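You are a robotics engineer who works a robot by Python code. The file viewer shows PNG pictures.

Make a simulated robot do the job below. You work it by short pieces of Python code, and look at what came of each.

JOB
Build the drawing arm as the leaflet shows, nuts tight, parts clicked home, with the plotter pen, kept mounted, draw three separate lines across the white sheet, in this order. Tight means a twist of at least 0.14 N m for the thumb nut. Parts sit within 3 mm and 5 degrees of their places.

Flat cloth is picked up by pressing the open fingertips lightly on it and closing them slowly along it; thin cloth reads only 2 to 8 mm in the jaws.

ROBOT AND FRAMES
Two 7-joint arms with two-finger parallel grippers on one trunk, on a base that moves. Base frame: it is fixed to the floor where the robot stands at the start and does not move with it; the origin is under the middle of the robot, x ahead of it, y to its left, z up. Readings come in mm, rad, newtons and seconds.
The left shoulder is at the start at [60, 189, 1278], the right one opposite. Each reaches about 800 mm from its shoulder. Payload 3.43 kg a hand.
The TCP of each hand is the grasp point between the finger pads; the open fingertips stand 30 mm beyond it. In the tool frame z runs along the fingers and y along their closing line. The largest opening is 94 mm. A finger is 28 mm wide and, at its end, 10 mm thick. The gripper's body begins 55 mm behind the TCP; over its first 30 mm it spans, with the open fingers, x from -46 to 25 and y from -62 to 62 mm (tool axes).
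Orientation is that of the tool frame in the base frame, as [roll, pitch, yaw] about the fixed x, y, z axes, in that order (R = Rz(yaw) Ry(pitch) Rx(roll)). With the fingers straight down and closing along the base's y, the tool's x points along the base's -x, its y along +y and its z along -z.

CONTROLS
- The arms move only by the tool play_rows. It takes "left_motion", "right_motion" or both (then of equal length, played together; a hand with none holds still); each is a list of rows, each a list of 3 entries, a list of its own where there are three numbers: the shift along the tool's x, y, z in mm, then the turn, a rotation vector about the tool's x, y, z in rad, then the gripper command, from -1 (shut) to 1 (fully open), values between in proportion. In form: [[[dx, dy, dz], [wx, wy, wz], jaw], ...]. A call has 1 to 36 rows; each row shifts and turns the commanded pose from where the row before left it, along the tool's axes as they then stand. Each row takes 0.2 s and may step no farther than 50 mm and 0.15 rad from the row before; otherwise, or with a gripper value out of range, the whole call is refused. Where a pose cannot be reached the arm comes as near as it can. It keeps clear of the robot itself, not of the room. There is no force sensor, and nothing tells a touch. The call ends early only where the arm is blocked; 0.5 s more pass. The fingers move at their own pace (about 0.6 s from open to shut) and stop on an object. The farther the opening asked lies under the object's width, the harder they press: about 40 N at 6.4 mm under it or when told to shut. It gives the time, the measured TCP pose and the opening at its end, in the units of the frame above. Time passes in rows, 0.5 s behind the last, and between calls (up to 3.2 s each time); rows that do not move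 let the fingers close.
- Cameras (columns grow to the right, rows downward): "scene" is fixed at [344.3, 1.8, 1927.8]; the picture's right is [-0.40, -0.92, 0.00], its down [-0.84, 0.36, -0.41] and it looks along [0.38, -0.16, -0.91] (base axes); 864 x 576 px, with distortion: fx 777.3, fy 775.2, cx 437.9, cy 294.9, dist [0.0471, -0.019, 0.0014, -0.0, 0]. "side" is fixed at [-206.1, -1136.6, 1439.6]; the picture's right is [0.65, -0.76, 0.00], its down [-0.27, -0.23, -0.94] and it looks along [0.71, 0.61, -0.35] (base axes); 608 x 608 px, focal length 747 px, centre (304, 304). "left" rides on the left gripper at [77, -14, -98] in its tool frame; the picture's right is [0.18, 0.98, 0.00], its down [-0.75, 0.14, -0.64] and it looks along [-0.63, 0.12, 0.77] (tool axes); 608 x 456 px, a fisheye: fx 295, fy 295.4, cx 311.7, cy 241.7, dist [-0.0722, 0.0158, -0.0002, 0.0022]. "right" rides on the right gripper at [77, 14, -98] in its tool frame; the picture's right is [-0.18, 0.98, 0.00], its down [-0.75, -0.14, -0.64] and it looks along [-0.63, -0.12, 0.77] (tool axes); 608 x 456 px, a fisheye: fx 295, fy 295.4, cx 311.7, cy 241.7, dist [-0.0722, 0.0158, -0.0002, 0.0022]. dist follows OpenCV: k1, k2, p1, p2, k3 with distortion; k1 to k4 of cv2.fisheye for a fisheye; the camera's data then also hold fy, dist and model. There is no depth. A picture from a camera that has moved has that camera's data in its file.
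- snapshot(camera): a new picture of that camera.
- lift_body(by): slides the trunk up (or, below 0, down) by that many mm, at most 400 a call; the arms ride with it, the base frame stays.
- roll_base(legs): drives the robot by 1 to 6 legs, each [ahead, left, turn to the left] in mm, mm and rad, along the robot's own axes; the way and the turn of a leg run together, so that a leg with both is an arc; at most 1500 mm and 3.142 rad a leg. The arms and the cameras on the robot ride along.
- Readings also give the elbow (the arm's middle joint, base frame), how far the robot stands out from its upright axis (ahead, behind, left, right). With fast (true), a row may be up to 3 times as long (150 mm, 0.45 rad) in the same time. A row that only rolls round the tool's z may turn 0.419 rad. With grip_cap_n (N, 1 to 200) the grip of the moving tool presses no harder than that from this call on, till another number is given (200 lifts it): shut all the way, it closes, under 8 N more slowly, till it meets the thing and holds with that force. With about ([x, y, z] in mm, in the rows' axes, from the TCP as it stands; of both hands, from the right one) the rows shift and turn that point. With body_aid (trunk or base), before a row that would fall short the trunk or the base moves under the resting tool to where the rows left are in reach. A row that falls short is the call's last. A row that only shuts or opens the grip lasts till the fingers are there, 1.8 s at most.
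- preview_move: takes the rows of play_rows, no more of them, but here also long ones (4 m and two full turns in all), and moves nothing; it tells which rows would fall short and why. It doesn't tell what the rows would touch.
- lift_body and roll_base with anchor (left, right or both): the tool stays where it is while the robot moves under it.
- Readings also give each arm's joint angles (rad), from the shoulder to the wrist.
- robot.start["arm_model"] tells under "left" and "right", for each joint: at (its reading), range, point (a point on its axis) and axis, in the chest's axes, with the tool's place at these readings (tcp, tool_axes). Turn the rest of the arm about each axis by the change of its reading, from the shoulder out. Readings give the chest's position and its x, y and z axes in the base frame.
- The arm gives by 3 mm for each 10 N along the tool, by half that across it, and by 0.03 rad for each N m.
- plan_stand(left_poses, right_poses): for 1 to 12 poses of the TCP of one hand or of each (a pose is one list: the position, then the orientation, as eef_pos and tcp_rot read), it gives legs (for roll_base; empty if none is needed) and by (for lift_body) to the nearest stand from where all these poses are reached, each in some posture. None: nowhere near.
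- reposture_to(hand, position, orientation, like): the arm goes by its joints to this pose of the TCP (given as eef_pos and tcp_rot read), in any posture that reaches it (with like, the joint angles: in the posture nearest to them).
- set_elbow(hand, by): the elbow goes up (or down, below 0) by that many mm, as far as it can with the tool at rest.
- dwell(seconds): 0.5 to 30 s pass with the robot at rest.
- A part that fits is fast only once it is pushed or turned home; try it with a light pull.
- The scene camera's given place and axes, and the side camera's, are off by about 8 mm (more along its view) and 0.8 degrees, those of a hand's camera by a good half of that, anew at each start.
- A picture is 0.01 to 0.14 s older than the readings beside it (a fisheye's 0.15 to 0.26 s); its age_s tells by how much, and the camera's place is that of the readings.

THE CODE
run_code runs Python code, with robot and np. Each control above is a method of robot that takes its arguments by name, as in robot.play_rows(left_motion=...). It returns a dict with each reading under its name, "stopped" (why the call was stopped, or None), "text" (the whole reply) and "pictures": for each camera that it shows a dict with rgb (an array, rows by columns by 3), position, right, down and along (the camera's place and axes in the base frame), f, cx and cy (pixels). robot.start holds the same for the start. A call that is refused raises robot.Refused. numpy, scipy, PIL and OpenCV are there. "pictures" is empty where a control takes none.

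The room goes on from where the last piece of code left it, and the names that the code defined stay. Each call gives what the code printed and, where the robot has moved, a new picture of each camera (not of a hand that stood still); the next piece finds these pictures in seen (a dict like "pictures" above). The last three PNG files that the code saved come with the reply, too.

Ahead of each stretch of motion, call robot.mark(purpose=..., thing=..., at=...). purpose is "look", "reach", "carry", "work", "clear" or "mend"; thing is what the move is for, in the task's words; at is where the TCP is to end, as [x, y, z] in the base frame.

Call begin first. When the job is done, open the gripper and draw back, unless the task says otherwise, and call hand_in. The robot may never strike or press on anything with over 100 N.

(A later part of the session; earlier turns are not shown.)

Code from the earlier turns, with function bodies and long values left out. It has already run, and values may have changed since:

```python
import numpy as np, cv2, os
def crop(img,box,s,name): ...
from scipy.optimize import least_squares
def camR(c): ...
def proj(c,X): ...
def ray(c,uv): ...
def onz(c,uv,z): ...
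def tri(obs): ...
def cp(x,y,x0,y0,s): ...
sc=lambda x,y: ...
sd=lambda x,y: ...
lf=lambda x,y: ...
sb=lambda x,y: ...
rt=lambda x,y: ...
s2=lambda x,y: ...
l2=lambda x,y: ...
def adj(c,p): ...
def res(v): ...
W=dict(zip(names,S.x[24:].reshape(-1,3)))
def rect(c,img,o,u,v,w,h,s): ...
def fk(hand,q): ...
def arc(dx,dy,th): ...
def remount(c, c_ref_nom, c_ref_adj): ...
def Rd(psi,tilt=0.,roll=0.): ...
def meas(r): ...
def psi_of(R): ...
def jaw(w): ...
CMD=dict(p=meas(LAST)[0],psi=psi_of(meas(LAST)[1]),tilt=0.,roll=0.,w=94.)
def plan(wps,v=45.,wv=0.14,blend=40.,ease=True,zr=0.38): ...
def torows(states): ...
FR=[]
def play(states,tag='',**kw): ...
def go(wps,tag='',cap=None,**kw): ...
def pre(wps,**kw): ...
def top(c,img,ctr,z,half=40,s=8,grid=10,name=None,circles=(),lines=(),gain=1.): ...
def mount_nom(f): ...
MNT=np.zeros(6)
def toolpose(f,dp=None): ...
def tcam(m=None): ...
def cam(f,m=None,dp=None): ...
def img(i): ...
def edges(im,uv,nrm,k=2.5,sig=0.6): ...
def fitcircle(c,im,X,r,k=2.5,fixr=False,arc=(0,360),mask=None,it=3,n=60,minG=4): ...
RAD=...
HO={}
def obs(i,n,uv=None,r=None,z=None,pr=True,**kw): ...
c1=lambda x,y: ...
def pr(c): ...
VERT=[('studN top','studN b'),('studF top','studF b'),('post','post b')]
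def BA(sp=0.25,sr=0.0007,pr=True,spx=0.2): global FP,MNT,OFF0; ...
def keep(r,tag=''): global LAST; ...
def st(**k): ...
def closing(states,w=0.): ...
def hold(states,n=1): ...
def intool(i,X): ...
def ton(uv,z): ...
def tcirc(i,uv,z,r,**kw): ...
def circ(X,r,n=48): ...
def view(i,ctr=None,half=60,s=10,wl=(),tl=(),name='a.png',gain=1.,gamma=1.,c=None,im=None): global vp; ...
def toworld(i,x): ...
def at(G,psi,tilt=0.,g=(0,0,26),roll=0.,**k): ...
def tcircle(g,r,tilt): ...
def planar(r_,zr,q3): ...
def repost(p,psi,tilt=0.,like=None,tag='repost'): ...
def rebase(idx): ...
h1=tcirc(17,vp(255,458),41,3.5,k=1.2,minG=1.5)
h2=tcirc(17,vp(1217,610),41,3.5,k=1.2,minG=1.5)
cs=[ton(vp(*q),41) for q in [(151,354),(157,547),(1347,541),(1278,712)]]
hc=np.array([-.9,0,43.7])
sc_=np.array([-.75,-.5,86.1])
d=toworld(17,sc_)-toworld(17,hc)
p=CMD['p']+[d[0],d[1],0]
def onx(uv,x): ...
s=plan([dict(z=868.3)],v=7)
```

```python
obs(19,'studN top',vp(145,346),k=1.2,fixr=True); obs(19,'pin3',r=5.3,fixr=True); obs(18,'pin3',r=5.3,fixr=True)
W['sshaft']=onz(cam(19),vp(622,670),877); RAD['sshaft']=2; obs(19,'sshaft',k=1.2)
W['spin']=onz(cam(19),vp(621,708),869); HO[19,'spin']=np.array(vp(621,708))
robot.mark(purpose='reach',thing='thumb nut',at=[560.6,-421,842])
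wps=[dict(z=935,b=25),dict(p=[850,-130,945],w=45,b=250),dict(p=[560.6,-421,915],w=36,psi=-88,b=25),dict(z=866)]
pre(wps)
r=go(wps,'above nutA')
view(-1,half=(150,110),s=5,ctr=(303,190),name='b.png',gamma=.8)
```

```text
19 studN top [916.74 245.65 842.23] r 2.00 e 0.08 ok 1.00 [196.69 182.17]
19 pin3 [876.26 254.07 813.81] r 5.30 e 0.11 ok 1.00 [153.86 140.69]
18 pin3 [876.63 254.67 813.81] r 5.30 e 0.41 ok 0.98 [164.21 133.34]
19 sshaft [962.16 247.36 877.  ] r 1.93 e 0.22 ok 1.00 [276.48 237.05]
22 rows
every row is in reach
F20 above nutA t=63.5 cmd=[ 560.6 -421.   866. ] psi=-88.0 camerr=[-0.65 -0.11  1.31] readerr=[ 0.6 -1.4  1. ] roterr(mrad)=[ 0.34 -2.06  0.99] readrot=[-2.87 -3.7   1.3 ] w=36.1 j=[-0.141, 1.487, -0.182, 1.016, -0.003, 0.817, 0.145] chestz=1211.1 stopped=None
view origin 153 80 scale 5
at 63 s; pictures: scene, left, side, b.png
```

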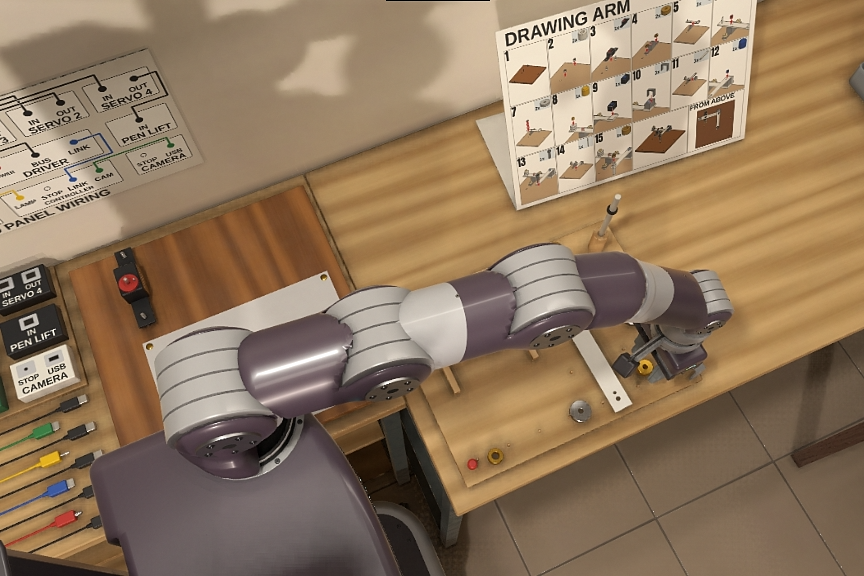

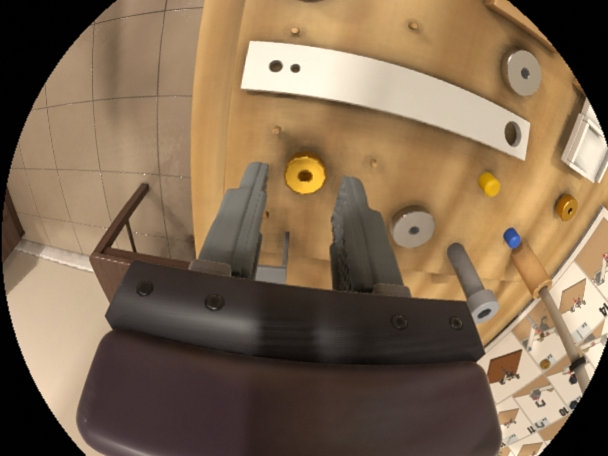

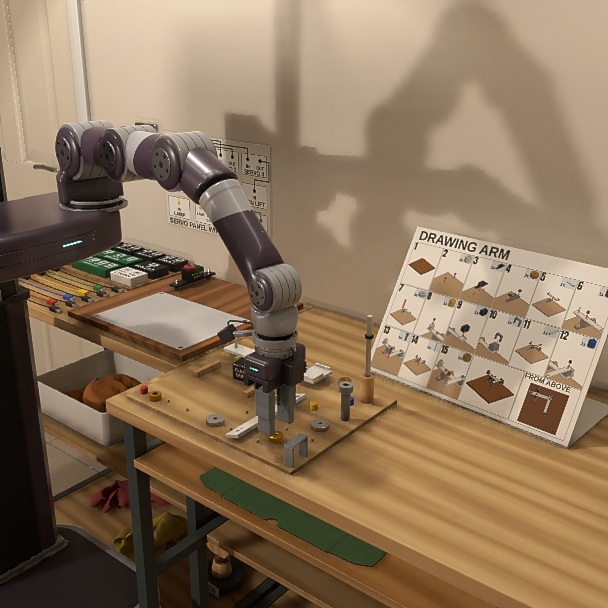

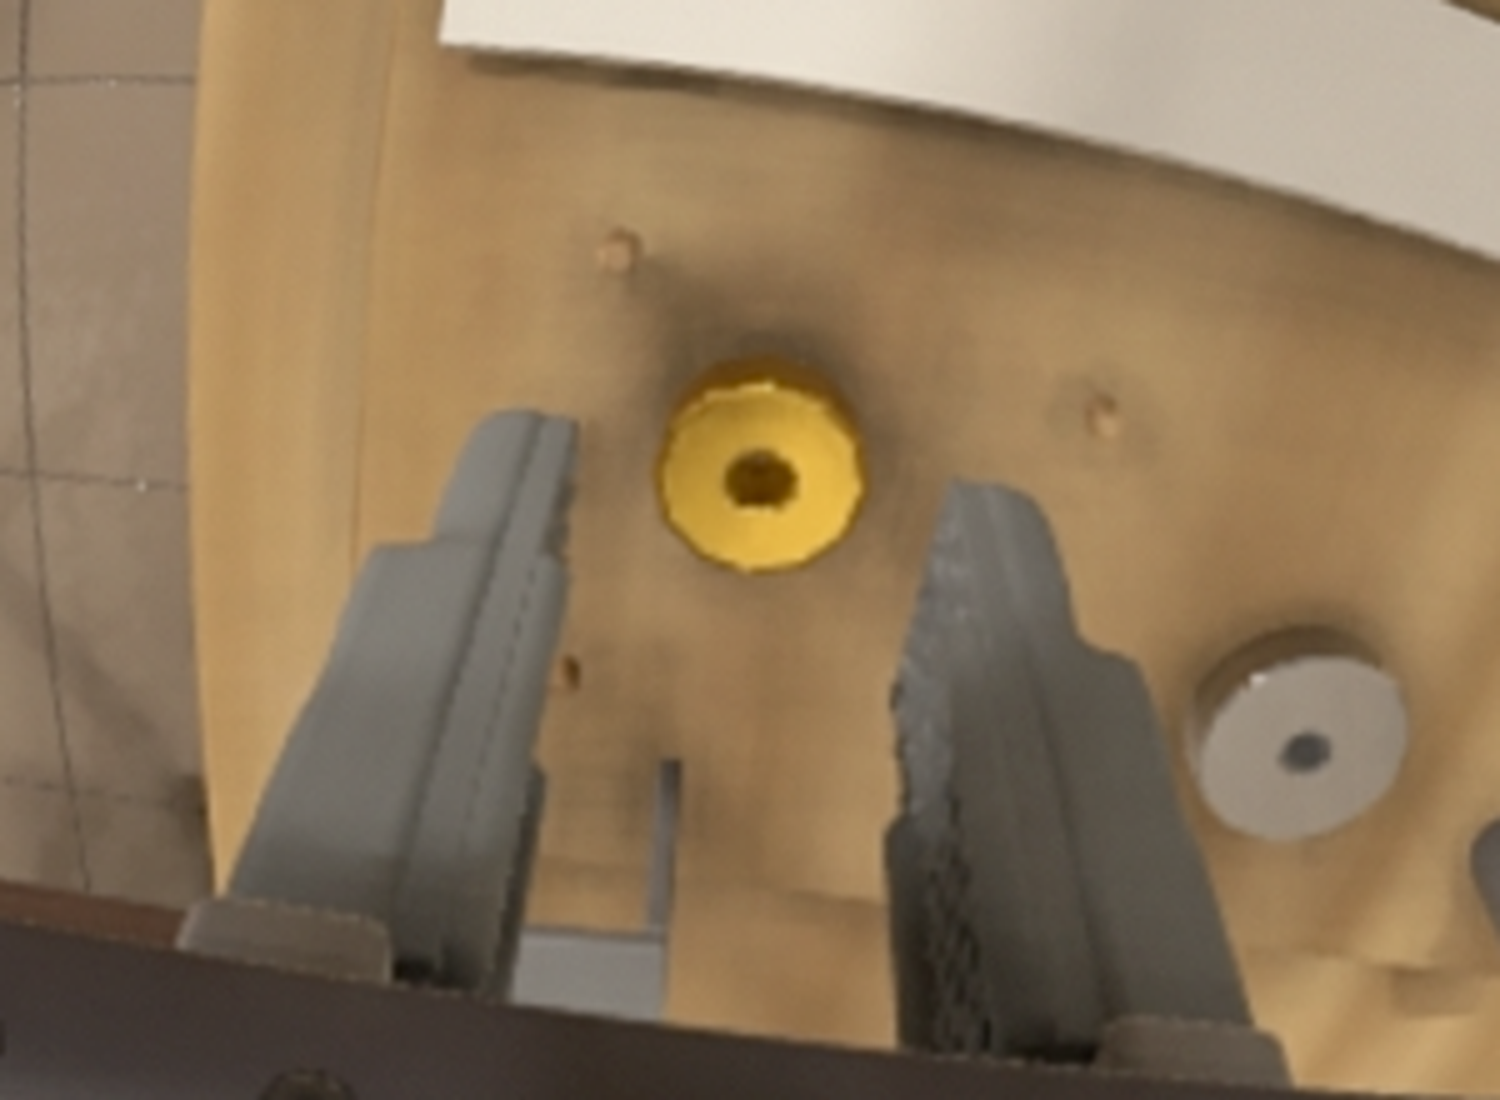

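```python
obs(20,'nutA',vp(761,477),r=12)
print(fitcircle(cam(20),img(20),onz(cam(20),vp(761,479),W['nutA'][2]),3.5))
for n in ['w2','w3','fa hole','fa pin','nutB']: obs(20,n)
RAD['sleeve top']=12.; obs(20,'sleeve top',(485,311))
BA(sp=.6,pr=False)
print(W['nutA'],W['w3'],W['sleeve top'],FR[20]['dp'][:3],MNT[:3])
d=W['nutA']-toworld(20,[0,0,22]); print(d)
s=plan([dict(p=CMD['p']+d,w=32)],v=12)
r=play(closing(hold(s)),'grip nutA',grip_cap_n=20)
view(-1,half=50,s=10,ctr=(303,195),gamma=.8)
```

```text
20 nutA [ 560.67 -419.63  819.74] r 11.68 e 0.23 ok 1.00 [303.74 175.25]
(array([ 561.25, -419.86,  819.74]), np.float64(4.022206963971646), np.float64(0.14747994699770023), np.float64(1.0))
20 w2 [ 675.49 -309.7   814.95] r 15.67 e 0.15 ok 1.00 [524.52  73.03]
20 w3 [ 643.66 -444.91  814.95] r 15.87 e 0.17 ok 1.00 [413.73 229.91]
20 fa hole [ 533.45 -360.84  816.43] r 3.40 e 0.07 ok 1.00 [275.34  65.75]
20 fa pin [ 543.37 -360.27  816.49] r 2.44 e 0.10 ok 1.00 [294.9   67.85]
20 nutB [ 791.1  -382.33  819.74] r 12.46 e 0.17 ok 1.00 [569.09 210.1 ]
20 sleeve top [ 692.75 -457.4   872.57] r 10.20 e 0.33 ok 0.95 [484.41 310.25]
[ 560.24 -420.45  819.73] [ 642.6  -445.83  814.71] [ 692.94 -459.31  871.19] [-0.49 -1.03 -0.52] [ 0.03  4.23 -2.92]
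[  0.74   1.68 -25.06]
F21 grip nutA t=65.2 cmd=[ 561.34 -419.32  840.94] psi=-88.0 camerr=[0.01 0.46 1.16] readerr=[ 0.56 -1.18  0.66] roterr(mrad)=[ 3.01 -1.6   0.21] readrot=[ 2.02 -0.52  1.3 ] w=24.1 j=[-0.14, 1.55, -0.171, 0.962, -0.002, 0.801, 0.143] chestz=1211.1 stopped=None
view origin 253 145 scale 10
at 65 s; pictures: scene, left, side, a.png
```

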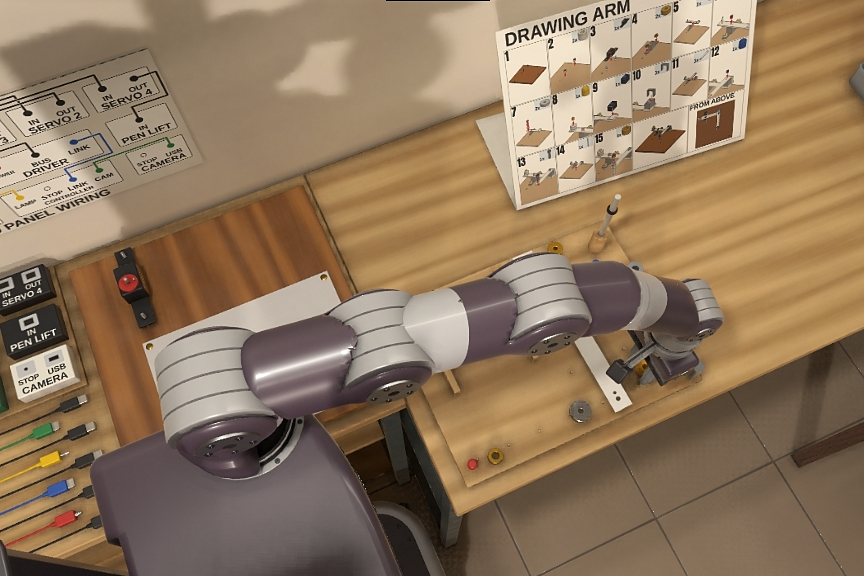

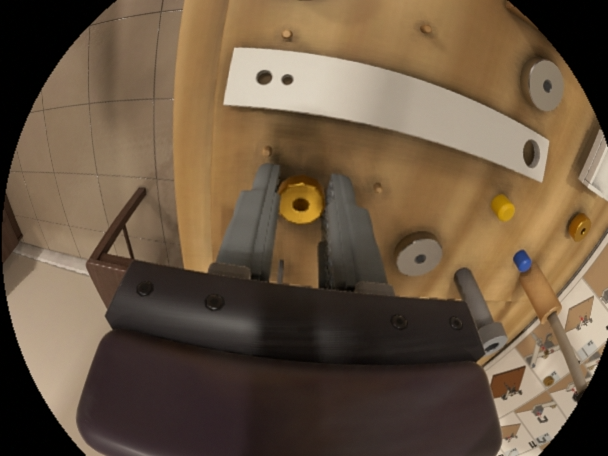

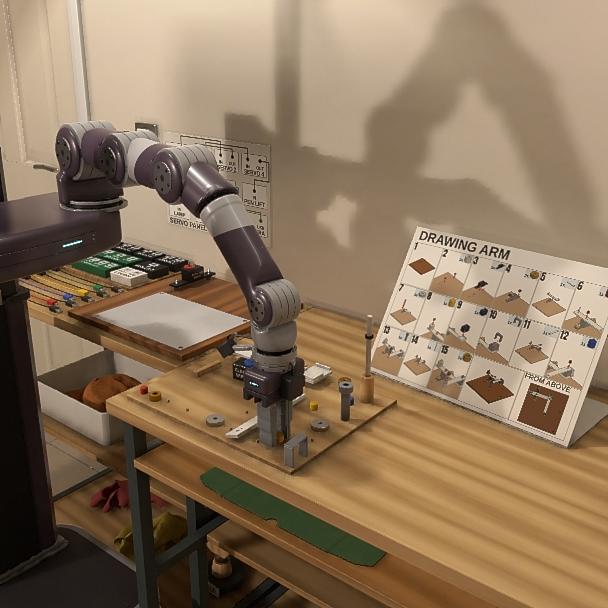

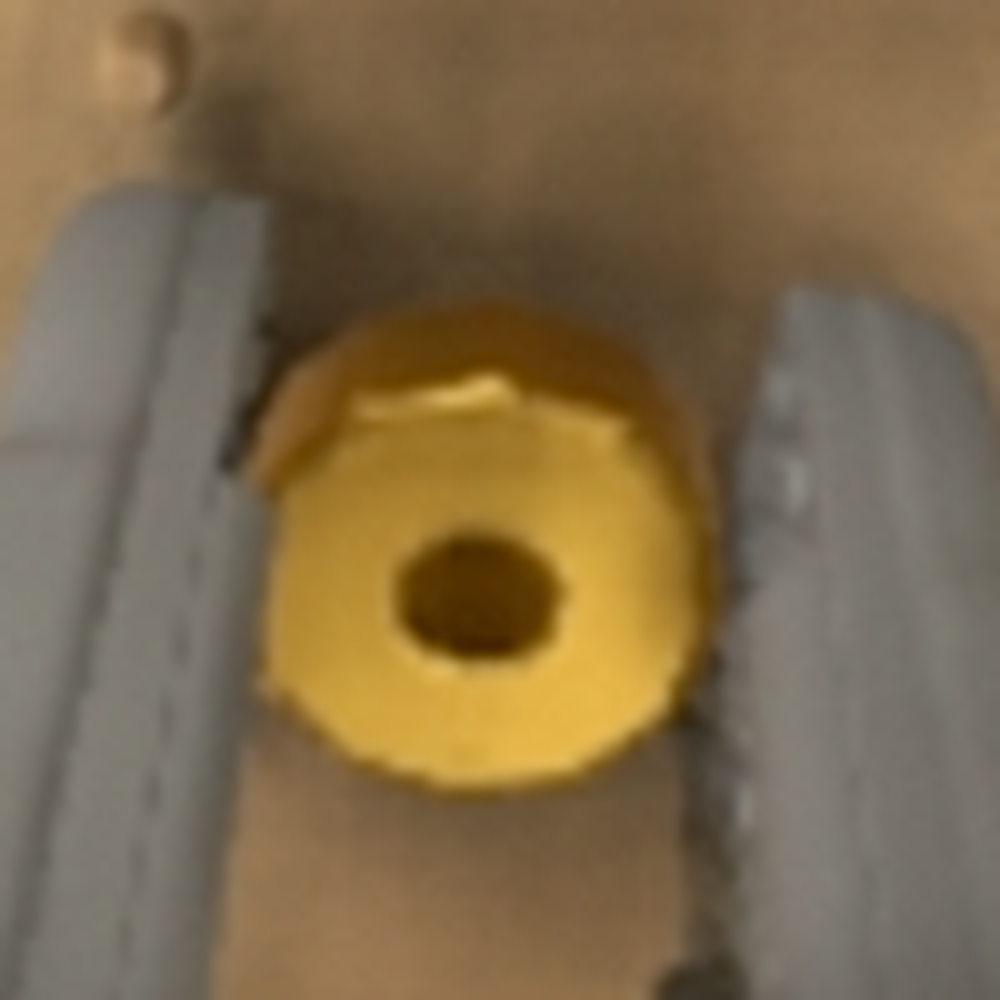

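```python
for n in ['w2','w3','fa hole','fa pin']: obs(21,n,pr=False)
BA(sp=.6,pr=False); zt=intool(21,W['nutA'])[2]; print(intool(21,W['nutA']))
gN=tcirc(21,vp(478,597),zt,4.)[0]; print(gN,tcirc(21,vp(478,597),zt,4.),tcirc(21,vp(485,590),zt,12.))
robot.mark(purpose='carry',thing='thumb nut',at=[916,244.4,875])
wps=[dict(z=925,b=25),dict(p=[850,-100,935],psi=50,b=250),at([916,244.4,905],182,g=gN,b=15),at([916,244.4,886],182,g=gN)]
pre(wps,wv=.3)
```

```text
[-1.43 -0.94 21.68]
[-1.89 -0.05 21.68] (array([-1.89, -0.05, 21.68]), np.float64(4.035410815774297), np.float64(0.21934635800856483), np.float64(1.0)) (array([-1.82,  0.08, 21.68]), np.float64(11.182283098773201), np.float64(0.2288934258217583), np.float64(1.0))
21 rows
every row is in reach
at 65 s; pictures: scene, side
```

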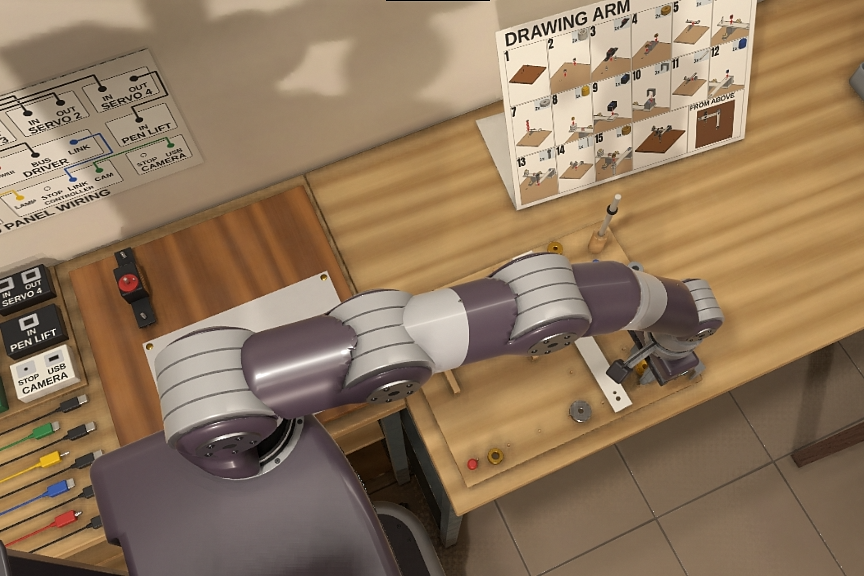

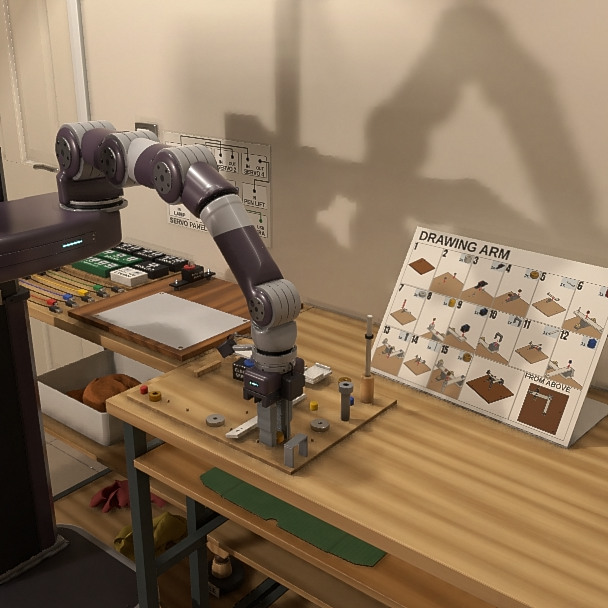

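```python
wps=[dict(z=925,b=25),dict(p=[900,-150,935],psi=70,b=200),dict(p=[945,130,930],psi=165,b=80),at([916,244.4,900],182,g=gN,b=12),at([916,244.4,886],182,g=gN)]
pre(wps)
r=go(wps,'over studN nut')
view(-1,half=(100,80),s=7,ctr=(303,160),gamma=.8)
```

```text
38 rows
every row is in reach
F22 over studN nut t=74.5 cmd=[917.89 244.41 907.68] psi=182.0 camerr=[1.78 1.69 1.53] readerr=[ 0.81 -1.01  2.32] roterr(mrad)=[ 3.2   3.46 -2.09] readrot=[ 1.42  5.05 -0.91] w=24.1 j=[1.93, 0.808, 0.183, 2.061, -0.038, 0.093, 2.819] chestz=1214.3 stopped=None
view origin 203 80 scale 7
at 74 s; pictures: scene, left, side, a.png
```

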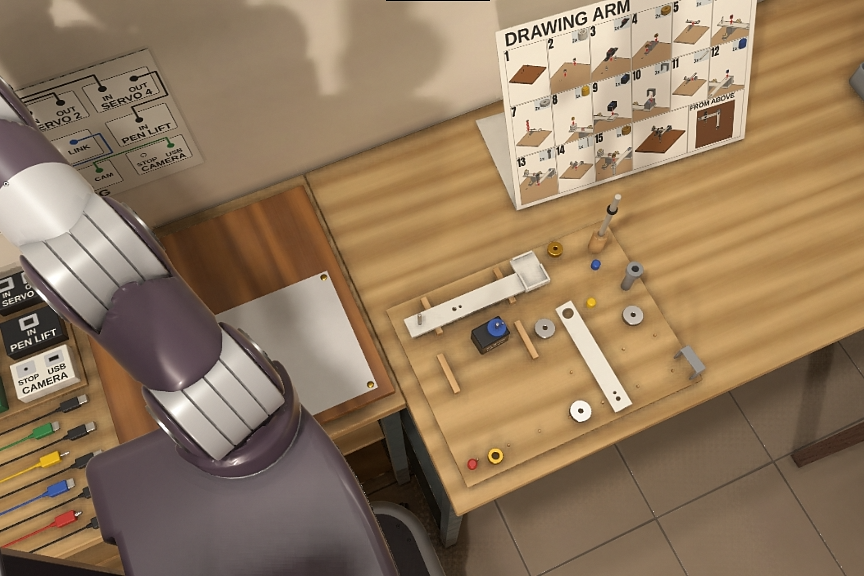

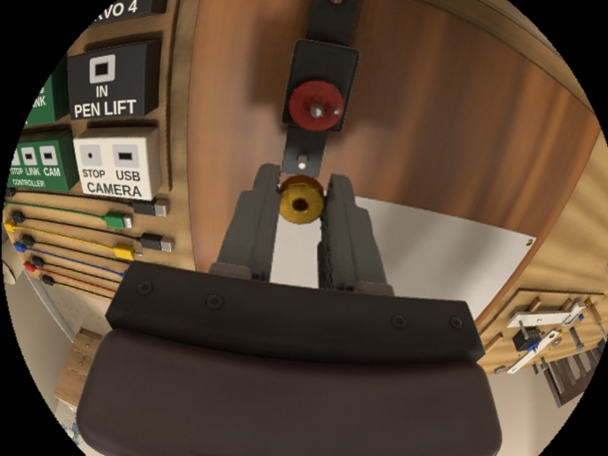

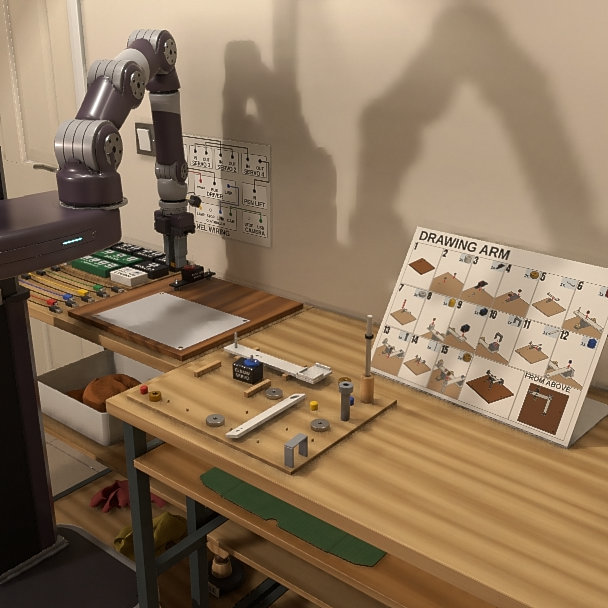

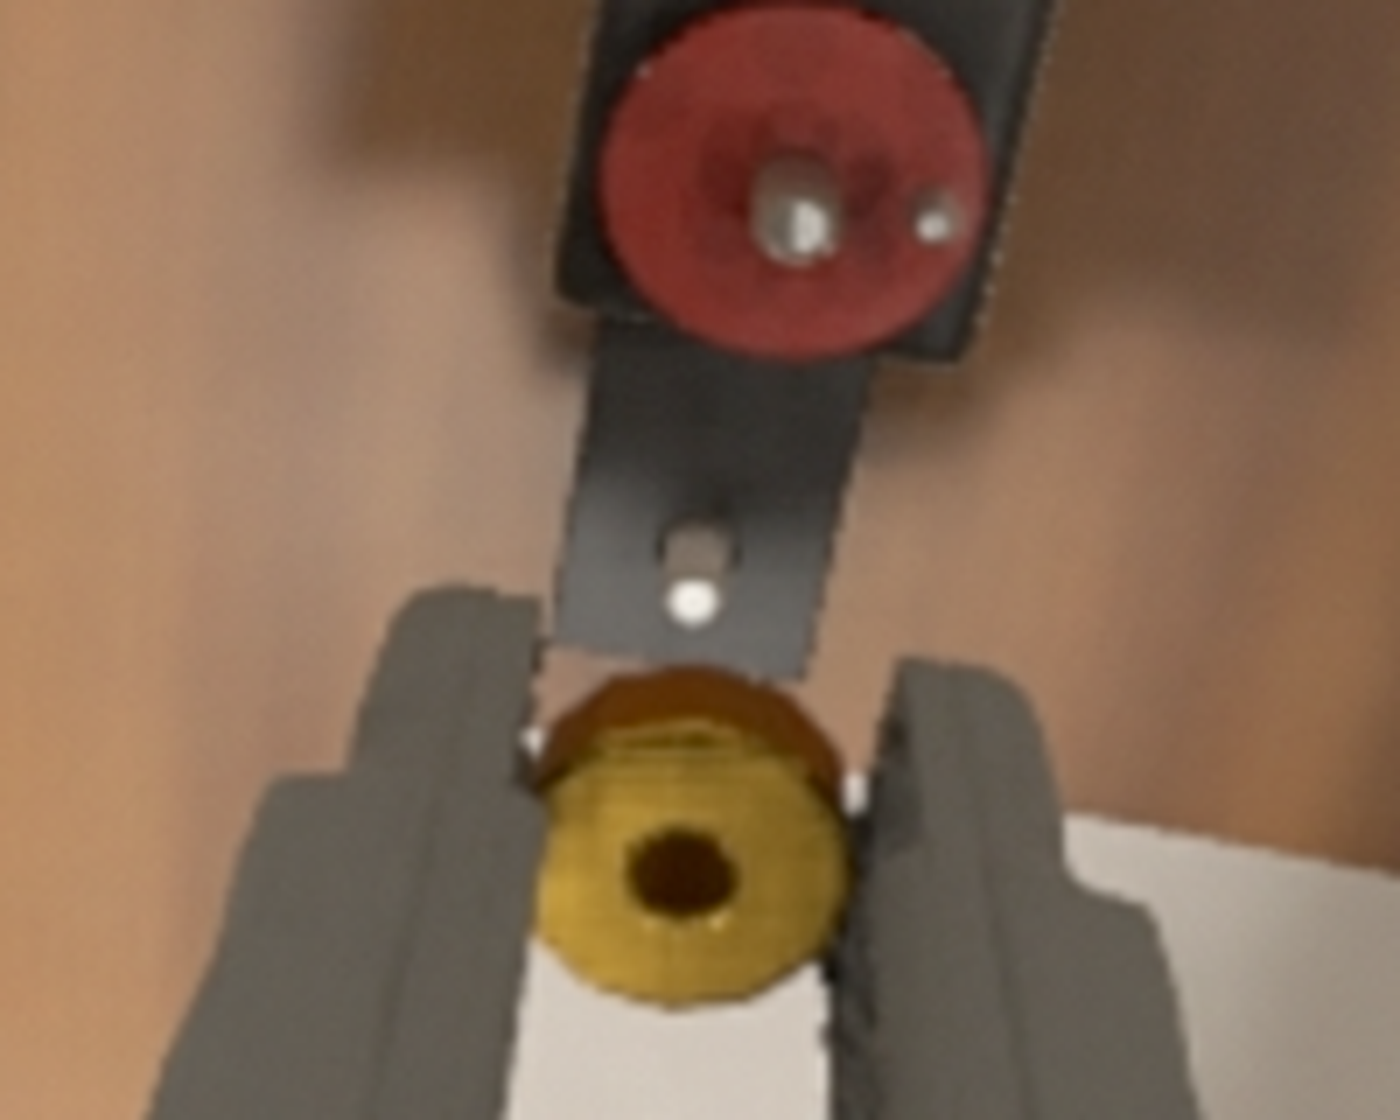

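```python
obs(22,'studN top',vp(693,601),k=1.2,fixr=True)
W['shorn']=onz(cam(22),vp(795,182),863); RAD['shorn']=14; obs(22,'shorn'); obs(19,'shorn',cp(648,548,173,125,6),arc=(130,410))
HO[22,'spin']=np.array(vp(933,224)); HO[22,'sshaft']=np.array(vp(797,222)); obs(22,'pin2',(529,241),fixr=True,r=5.3)
VERT.append(('sshaft','shorn'))
BA(sp=.6)
for n in ['studN top','studF top','shorn','sshaft','spin','pin3']: print(n,W[n])
print(tcirc(22,vp(683,873),21.7,4.))
print(W['studN top']-toworld(22,gN+[0,0,14]))
```

```text
22 studN top [917.06 246.69 841.1 ] r 2.00 e 0.07 ok 1.00 [301.55 165.43]
22 shorn [962.72 248.15 863.  ] r 13.83 e 0.12 ok 1.00 [315.92 105.65]
19 shorn [962.24 246.05 863.  ] r 14.00 e 0.16 ok 1.00 [279.51 218.82]
22 pin2 [886.37 -21.63 812.61] r 5.30 e 0.13 ok 1.00 [528.94 242.05]
cost 137.13440565627297 mount [ 0.1   4.22 -2.91] [-6.37 -0.46  0.04] finger [13.83  0.85] off0 [-1.01  0.06 -0.53] [ 0.07  4.3  -0.81]
 F 0 [0.84 0.09 1.56] [-0.14 -0.19 -0.05] rms 0.16 []
 F 1 [-0.31 -0.16  0.14] [0.2  0.05 0.64] rms 0.11 []
 F 2 [ 0.31  0.28 -0.46] [ 0.91 -0.29  0.06] rms 0.14 []
 F 3 [-0.42  0.17 -0.11] [-0.49  0.34  0.42] rms 0.11 []
 F 4 [ 0.45  0.36 -0.24] [-0.03 -0.13 -0.04] rms 0.14 []
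 F 5 [ 0.66 -1.48  0.04] [-0.14 -0.06  0.11] rms 0.10 []
 F 6 [-1.11  0.52 -0.07] [ 0.03  0.04 -0.02] rms 0.03 []
 F 7 [-0.47  0.6  -0.66] [ 0.07  0.   -0.1 ] rms 0.07 []
 F 8 [ 0.23 -0.21  0.19] [-0.02  0.36  0.04] rms 0.13 []
 F 9 [-0.15  1.17  0.77] [-0.05 -1.35 -1.34] rms 0.09 []
 F 10 [-0.06 -0.03 -0.05] [-0.  0. -0.] rms 0.00 []
 F 12 [ 0.06 -1.01 -0.02] [-0.   -0.   -0.01] rms 0.02 []
 F 13 [ 0.25  1.18 -0.29] [ 0.49 -0.11 -0.62] rms 0.11 []
 F 14 [-0.11 -0.35  0.73] [-0.27  0.09 -0.28] rms 0.32 [('sh2 h1', [0.5, 0.4]), ('sh2 h2', [-0.2, -1.0])]
 F 15 [ 0.21  0.04 -1.19] [ 0.05 -0.06  0.11] rms 0.12 []
 F 16 [ 0.18 -0.05  0.58] [-0.39  0.    0.82] rms 0.14 []
 F 17 [ 1.73  1.86 -0.35] [0.09 0.02 0.11] rms 0.17 []
 F 18 [-0.43 -0.42  0.36] [-0.03  0.07  0.05] rms 0.03 []
 F 19 [-0.09  0.06  0.16] [ 0.01  0.07 -0.07] rms 0.12 []
 F 20 [-0.44 -0.98 -0.47] [-0.06  0.01 -0.25] rms 0.09 []
 F 21 [-0.2  -0.16 -0.64] [-0.08  0.1   0.23] rms 0.05 []
 F 22 [-0.17 -1.82  0.95] [-0.24  0.01 -0.02] rms 0.13 []
fingers [-0.5  -0.09  0.07 -1.05  0.36  0.14 -0.29  0.33  0.31  0.4  -0.23 -0.45]
studN top [916.31 244.7  840.81]
studF top [1028.45  248.3   840.81]
shorn [962.33 246.18 862.72]
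sshaft [962.32 246.17 875.49]
spin [962.68 236.26 867.44]
pin3 [875.42 253.26 812.17]
(array([-1.9 , -0.28, 21.7 ]), np.float64(3.9376591681121225), np.float64(0.12850752107268298), np.float64(1.0))
[ -1.17   0.33 -33.68]
at 74 s; pictures: none, as the robot has not moved
```

```python
p=CMD['p']+[-1.05,.33,0]
r=go([dict(p=p+[0,0,-18]),dict(p=p+[0,0,-37.5])],'nut on tip',v=9,blend=3)
def track(i,names,**kw):
    for n in names: obs(i,n,pr=False,**kw)
def pose_only(i,pr=True):
    ns=[n for j,n in HO if j==i]; X=np.array([W[n] for n in ns]); U=np.array([HO[i,n] for n in ns])
    f=lambda v:np.r_[(proj(cam(i,dp=v),X)-U).ravel()/.2,v[:2]/.9,v[2]/.6,v[3:]/.001]
    s=least_squares(f,np.zeros(6),x_scale=[1,1,1,.002,.002,.002]); FR[i]['dp']=s.x
    if pr: print('dp',s.x[:3],'true-cmd',toolpose(FR[i])[0]-FR[i]['cmd']['p'],'res',s.fun[:-6]*.2)
view(-1,half=(100,80),s=7,ctr=(303,170),gamma=.8,tl=[circ(gN,4)])
```

```text
F23 nut on tip t=76.0 cmd=[916.84 244.74 870.18] psi=182.0 camerr=[0.09 0.55 0.81] readerr=[-0.04 -0.74  1.12] roterr(mrad)=[ 3.59 -4.59 -4.07] readrot=[-1.45 -4.05 -0.91] w=24.1 j=[1.936, 0.911, 0.225, 1.995, 0.04, 0.007, 2.735] chestz=1214.9 stopped=None
view origin 203 90 scale 7
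at 76 s; pictures: scene, left, side, a.png
```

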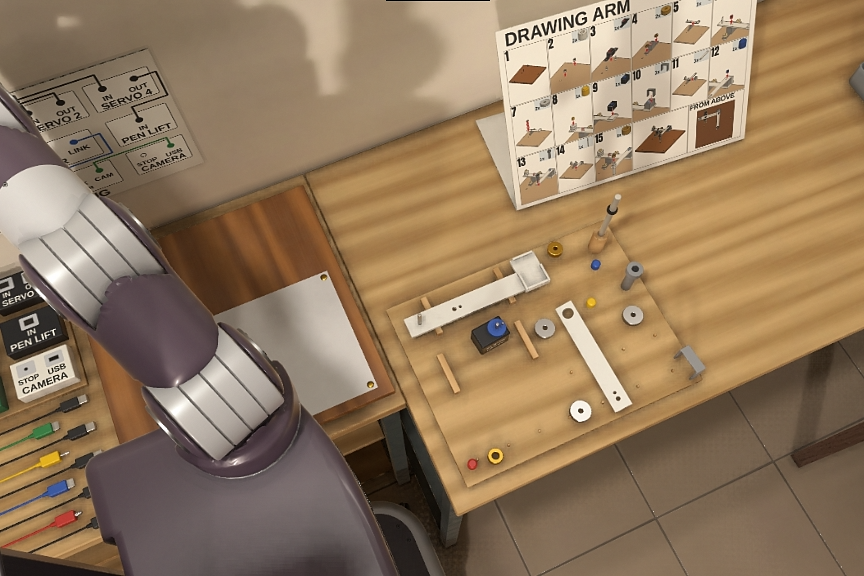

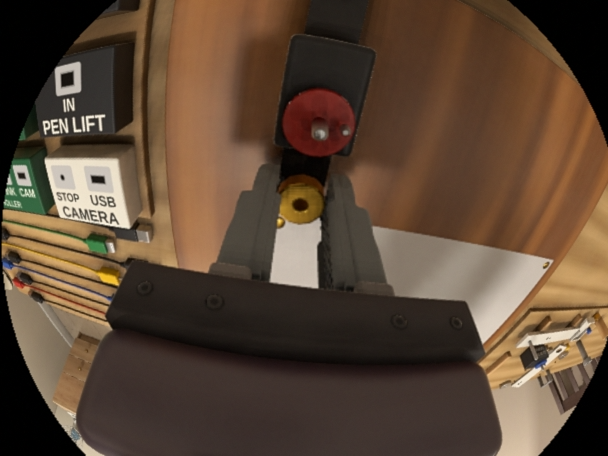

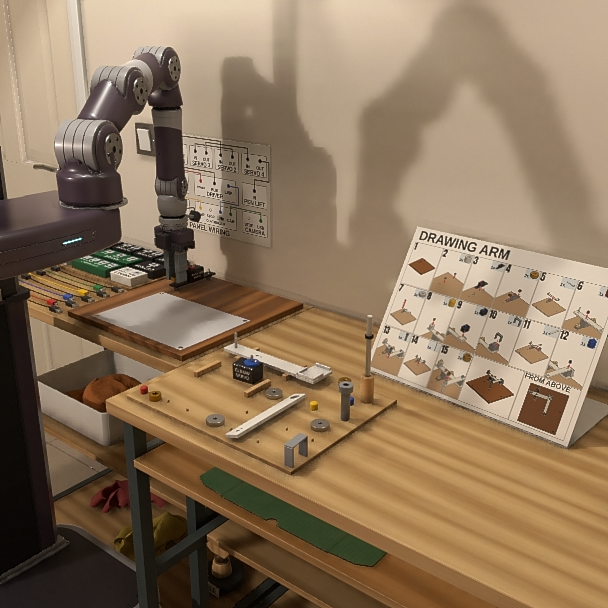

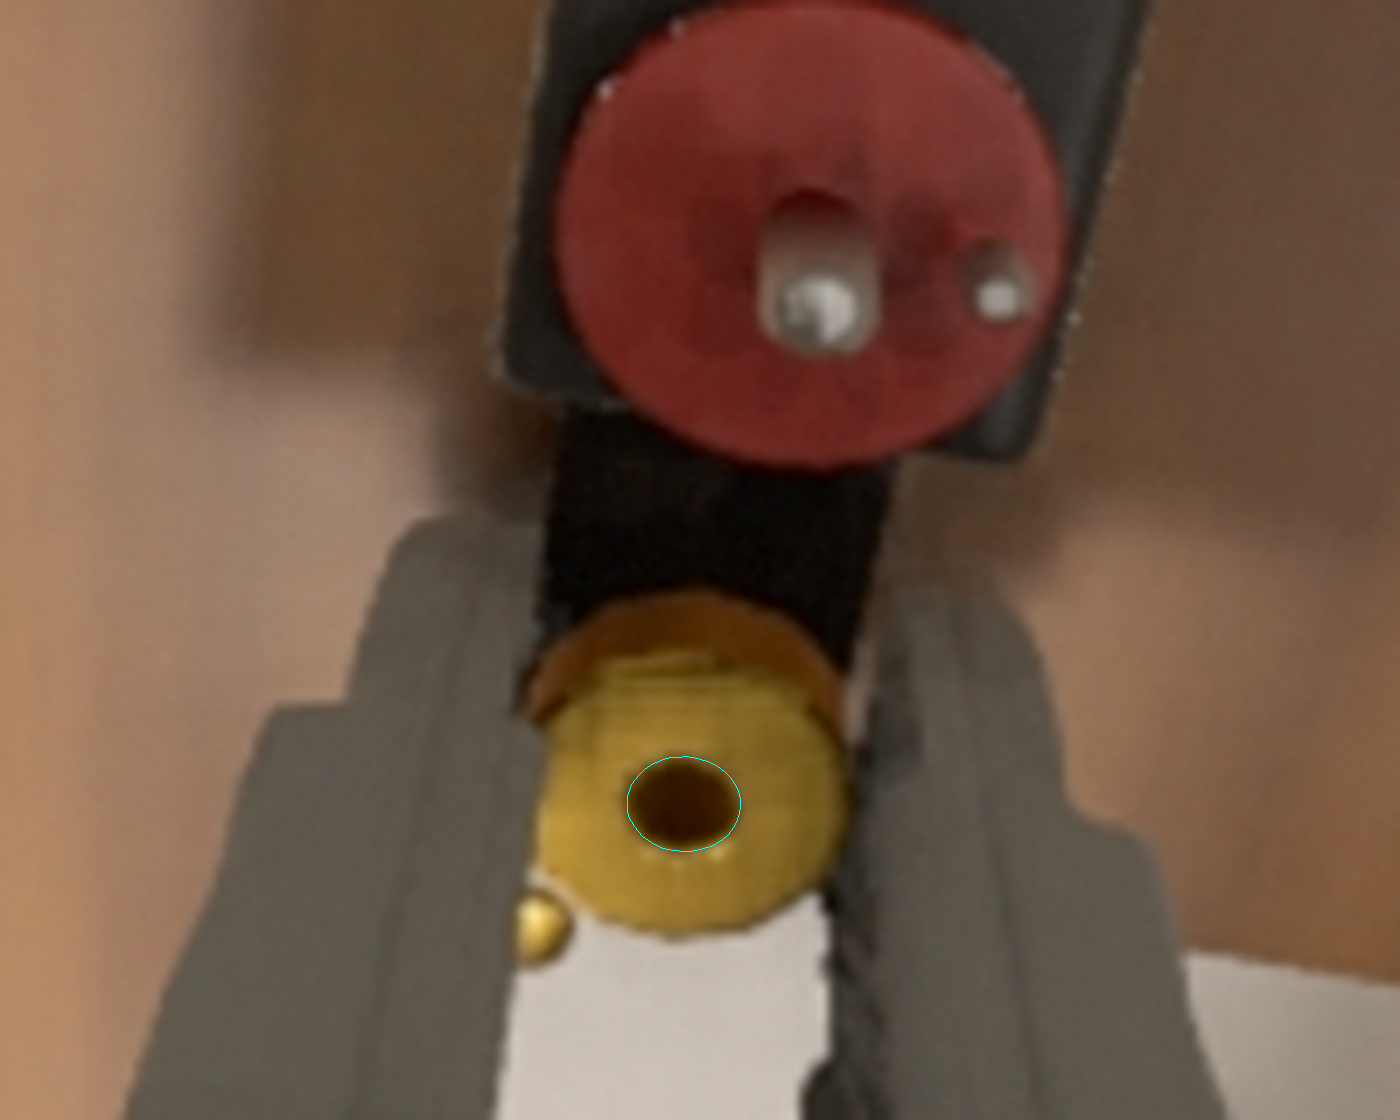

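```python
obs(23,'shorn'); HO[23,'spin']=np.array(vp(998,298)); pose_only(23)
r=go([dict(dz=-6)],'nut lower',v=3)
obs(24,'shorn'); pose_only(24)
print(tcirc(24,proj(tcam(),gN)[0],21.7,4.))
view(-1,half=(100,80),s=7,ctr=(303,170),gamma=.8,tl=[circ(gN,4)])
```

```text
23 shorn [961.75 247.24 862.72] r 13.94 e 0.20 ok 1.00 [318.38 123.47]
dp [ 0.55 -1.04 -0.24] true-cmd [ 0.64 -0.49  0.57] res [ 0.08  0.11 -0.06 -0.11]
F24 nut lower t=76.9 cmd=[916.84 244.74 864.18] psi=182.0 camerr=[0.36 1.27 4.77] readerr=[1.26 0.26 5.02] roterr(mrad)=[ 1.22 -4.28 -3.55] readrot=[-1.46 -4.05 -2.91] w=24.1 j=[1.937, 0.906, 0.25, 1.97, 0.073, 0.012, 2.7] chestz=1214.5 stopped=None
24 shorn [961.68 247.56 862.72] r 14.00 e 0.08 ok 1.00 [319.4 126. ]
dp [ 0.64 -1.37 -0.02] true-cmd [ 1.   -0.09  4.75] res [ 0.03 -0.01]
(array([-1.55, -0.35, 21.7 ]), np.float64(3.8698782340937137), np.float64(0.1198719193677737), np.float64(1.0))
view origin 203 90 scale 7
at 77 s; pictures: scene, side, a.png
```

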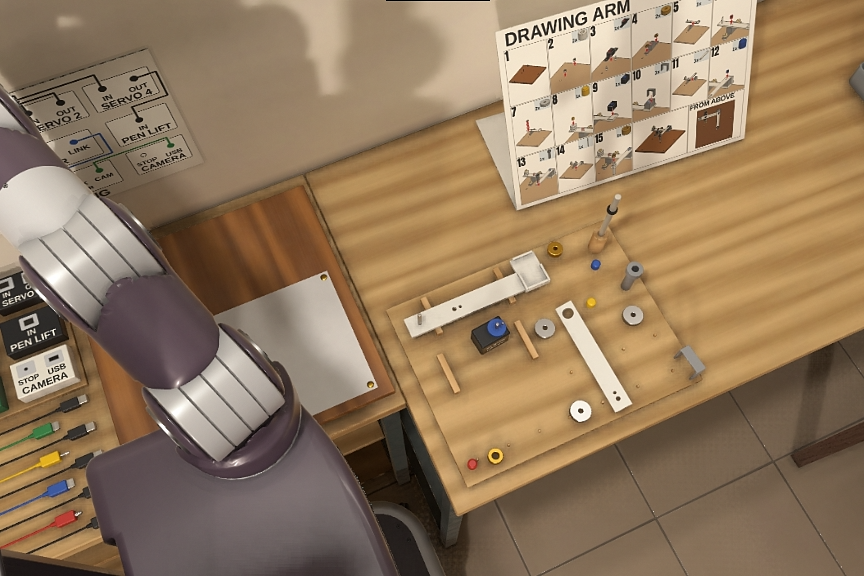

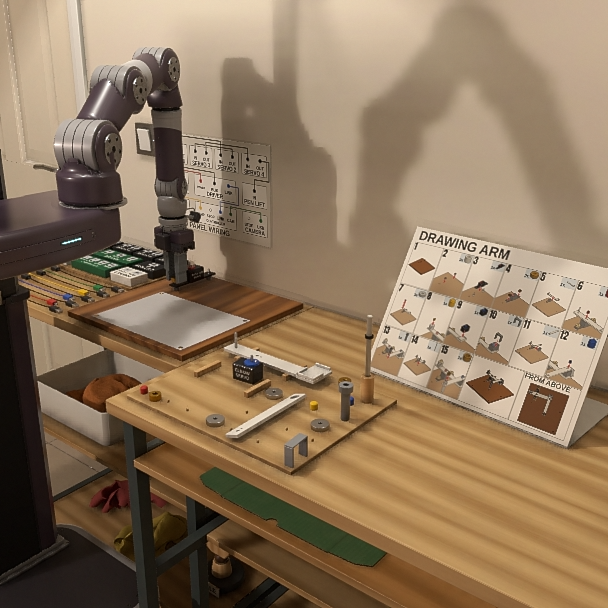

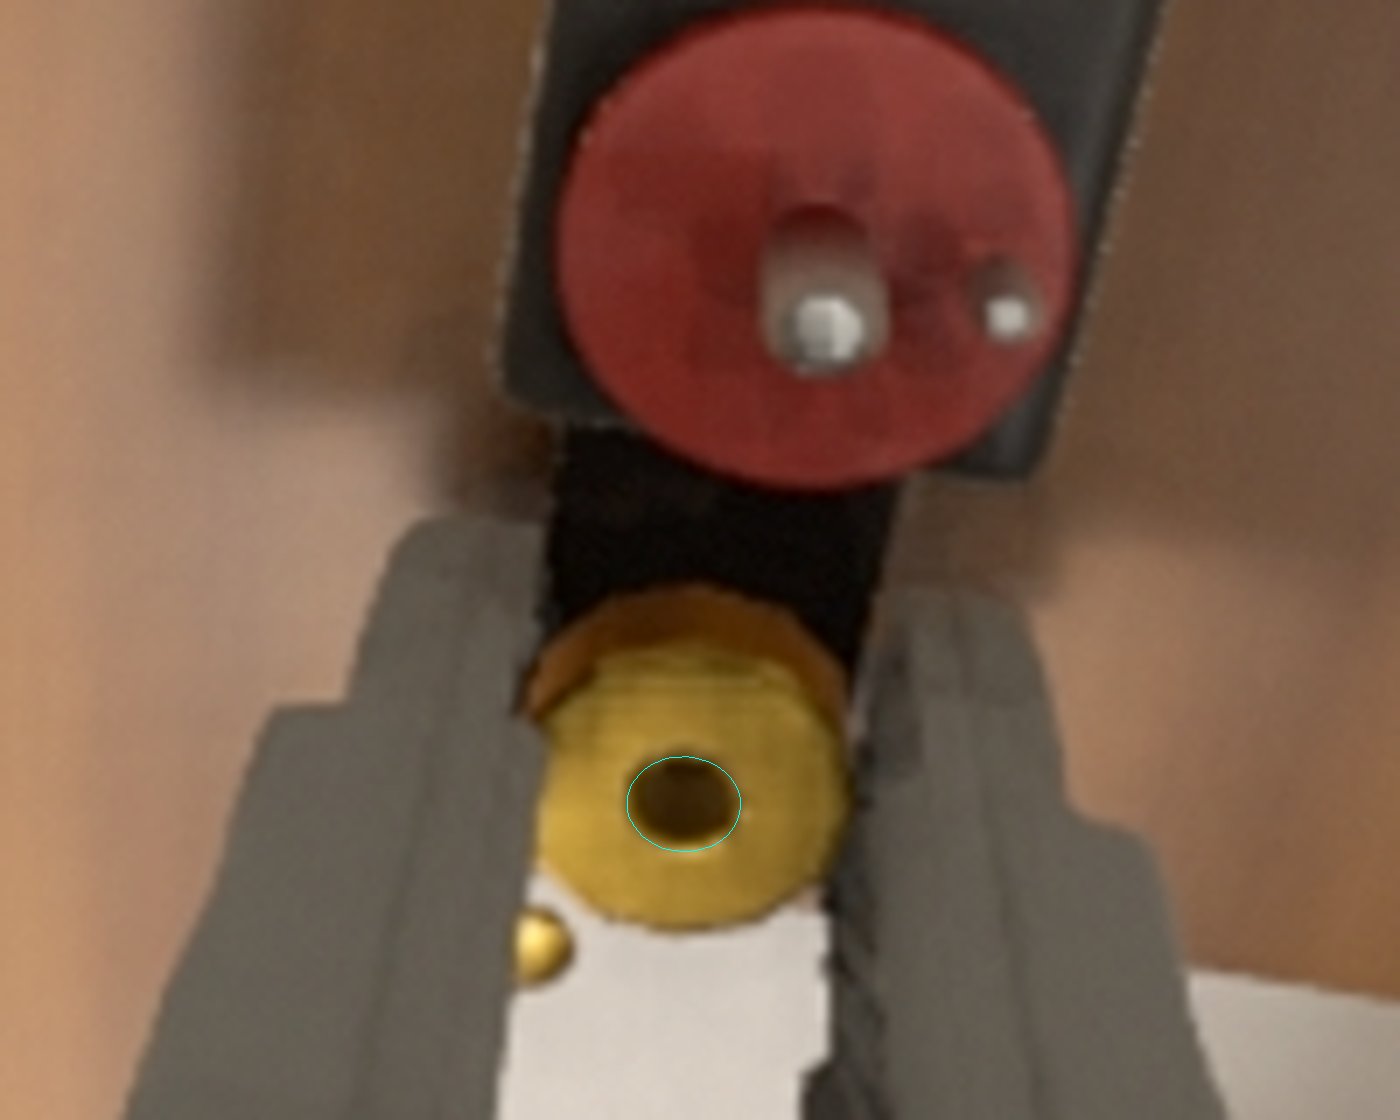

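```python
gN=np.array([-1.55,-.3,21.7]); GN=CMD['p']+CMD['R']@gN+[.3,.2,0]
def turn(G,g,psi1,z1,tilt=0.,step=7.5,w=None):
    psi0=CMD['psi']; z0=(CMD['p']+CMD['R']@g)[2]; n=int(np.ceil(abs(psi1-psi0)/step)); out=[]
    for t in np.arange(1,n+1)/n:
        a=at([G[0],G[1],z0+(z1-z0)*t],psi0+(psi1-psi0)*t,tilt,g=g); out.append(np.r_[a['p'],a['psi'],tilt,0,CMD['w'] if w is None else w])
    return np.array(out)
robot.mark(purpose='work',thing='thumb nut',at=[916.5,244.7,864])
s=turn(GN,gN,2,GN[2]+1.0,step=8.3)
print(robot.preview_move(left_motion=torows(s))['text'])
r=play(s,'nutA 180')
view(-1,half=(100,80),s=7,ctr=(303,170),gamma=.8,tl=[circ(gN,4)])
```

```text
every row is in reach
F25 nutA 180 t=81.6 cmd=[914.02 245.44 865.18] psi=2.0 camerr=[ 0.7  -0.72  0.32] readerr=[1.28 0.46 1.12] roterr(mrad)=[-6.38 -0.09  3.48] readrot=[-7.51 -2.28  4.68] w=22.6 j=[1.944, 0.937, 0.208, 1.998, -1.325, -0.005, 0.955] chestz=1214.8 stopped=None
view origin 203 90 scale 7
at 82 s; pictures: scene, left, side, a.png
```

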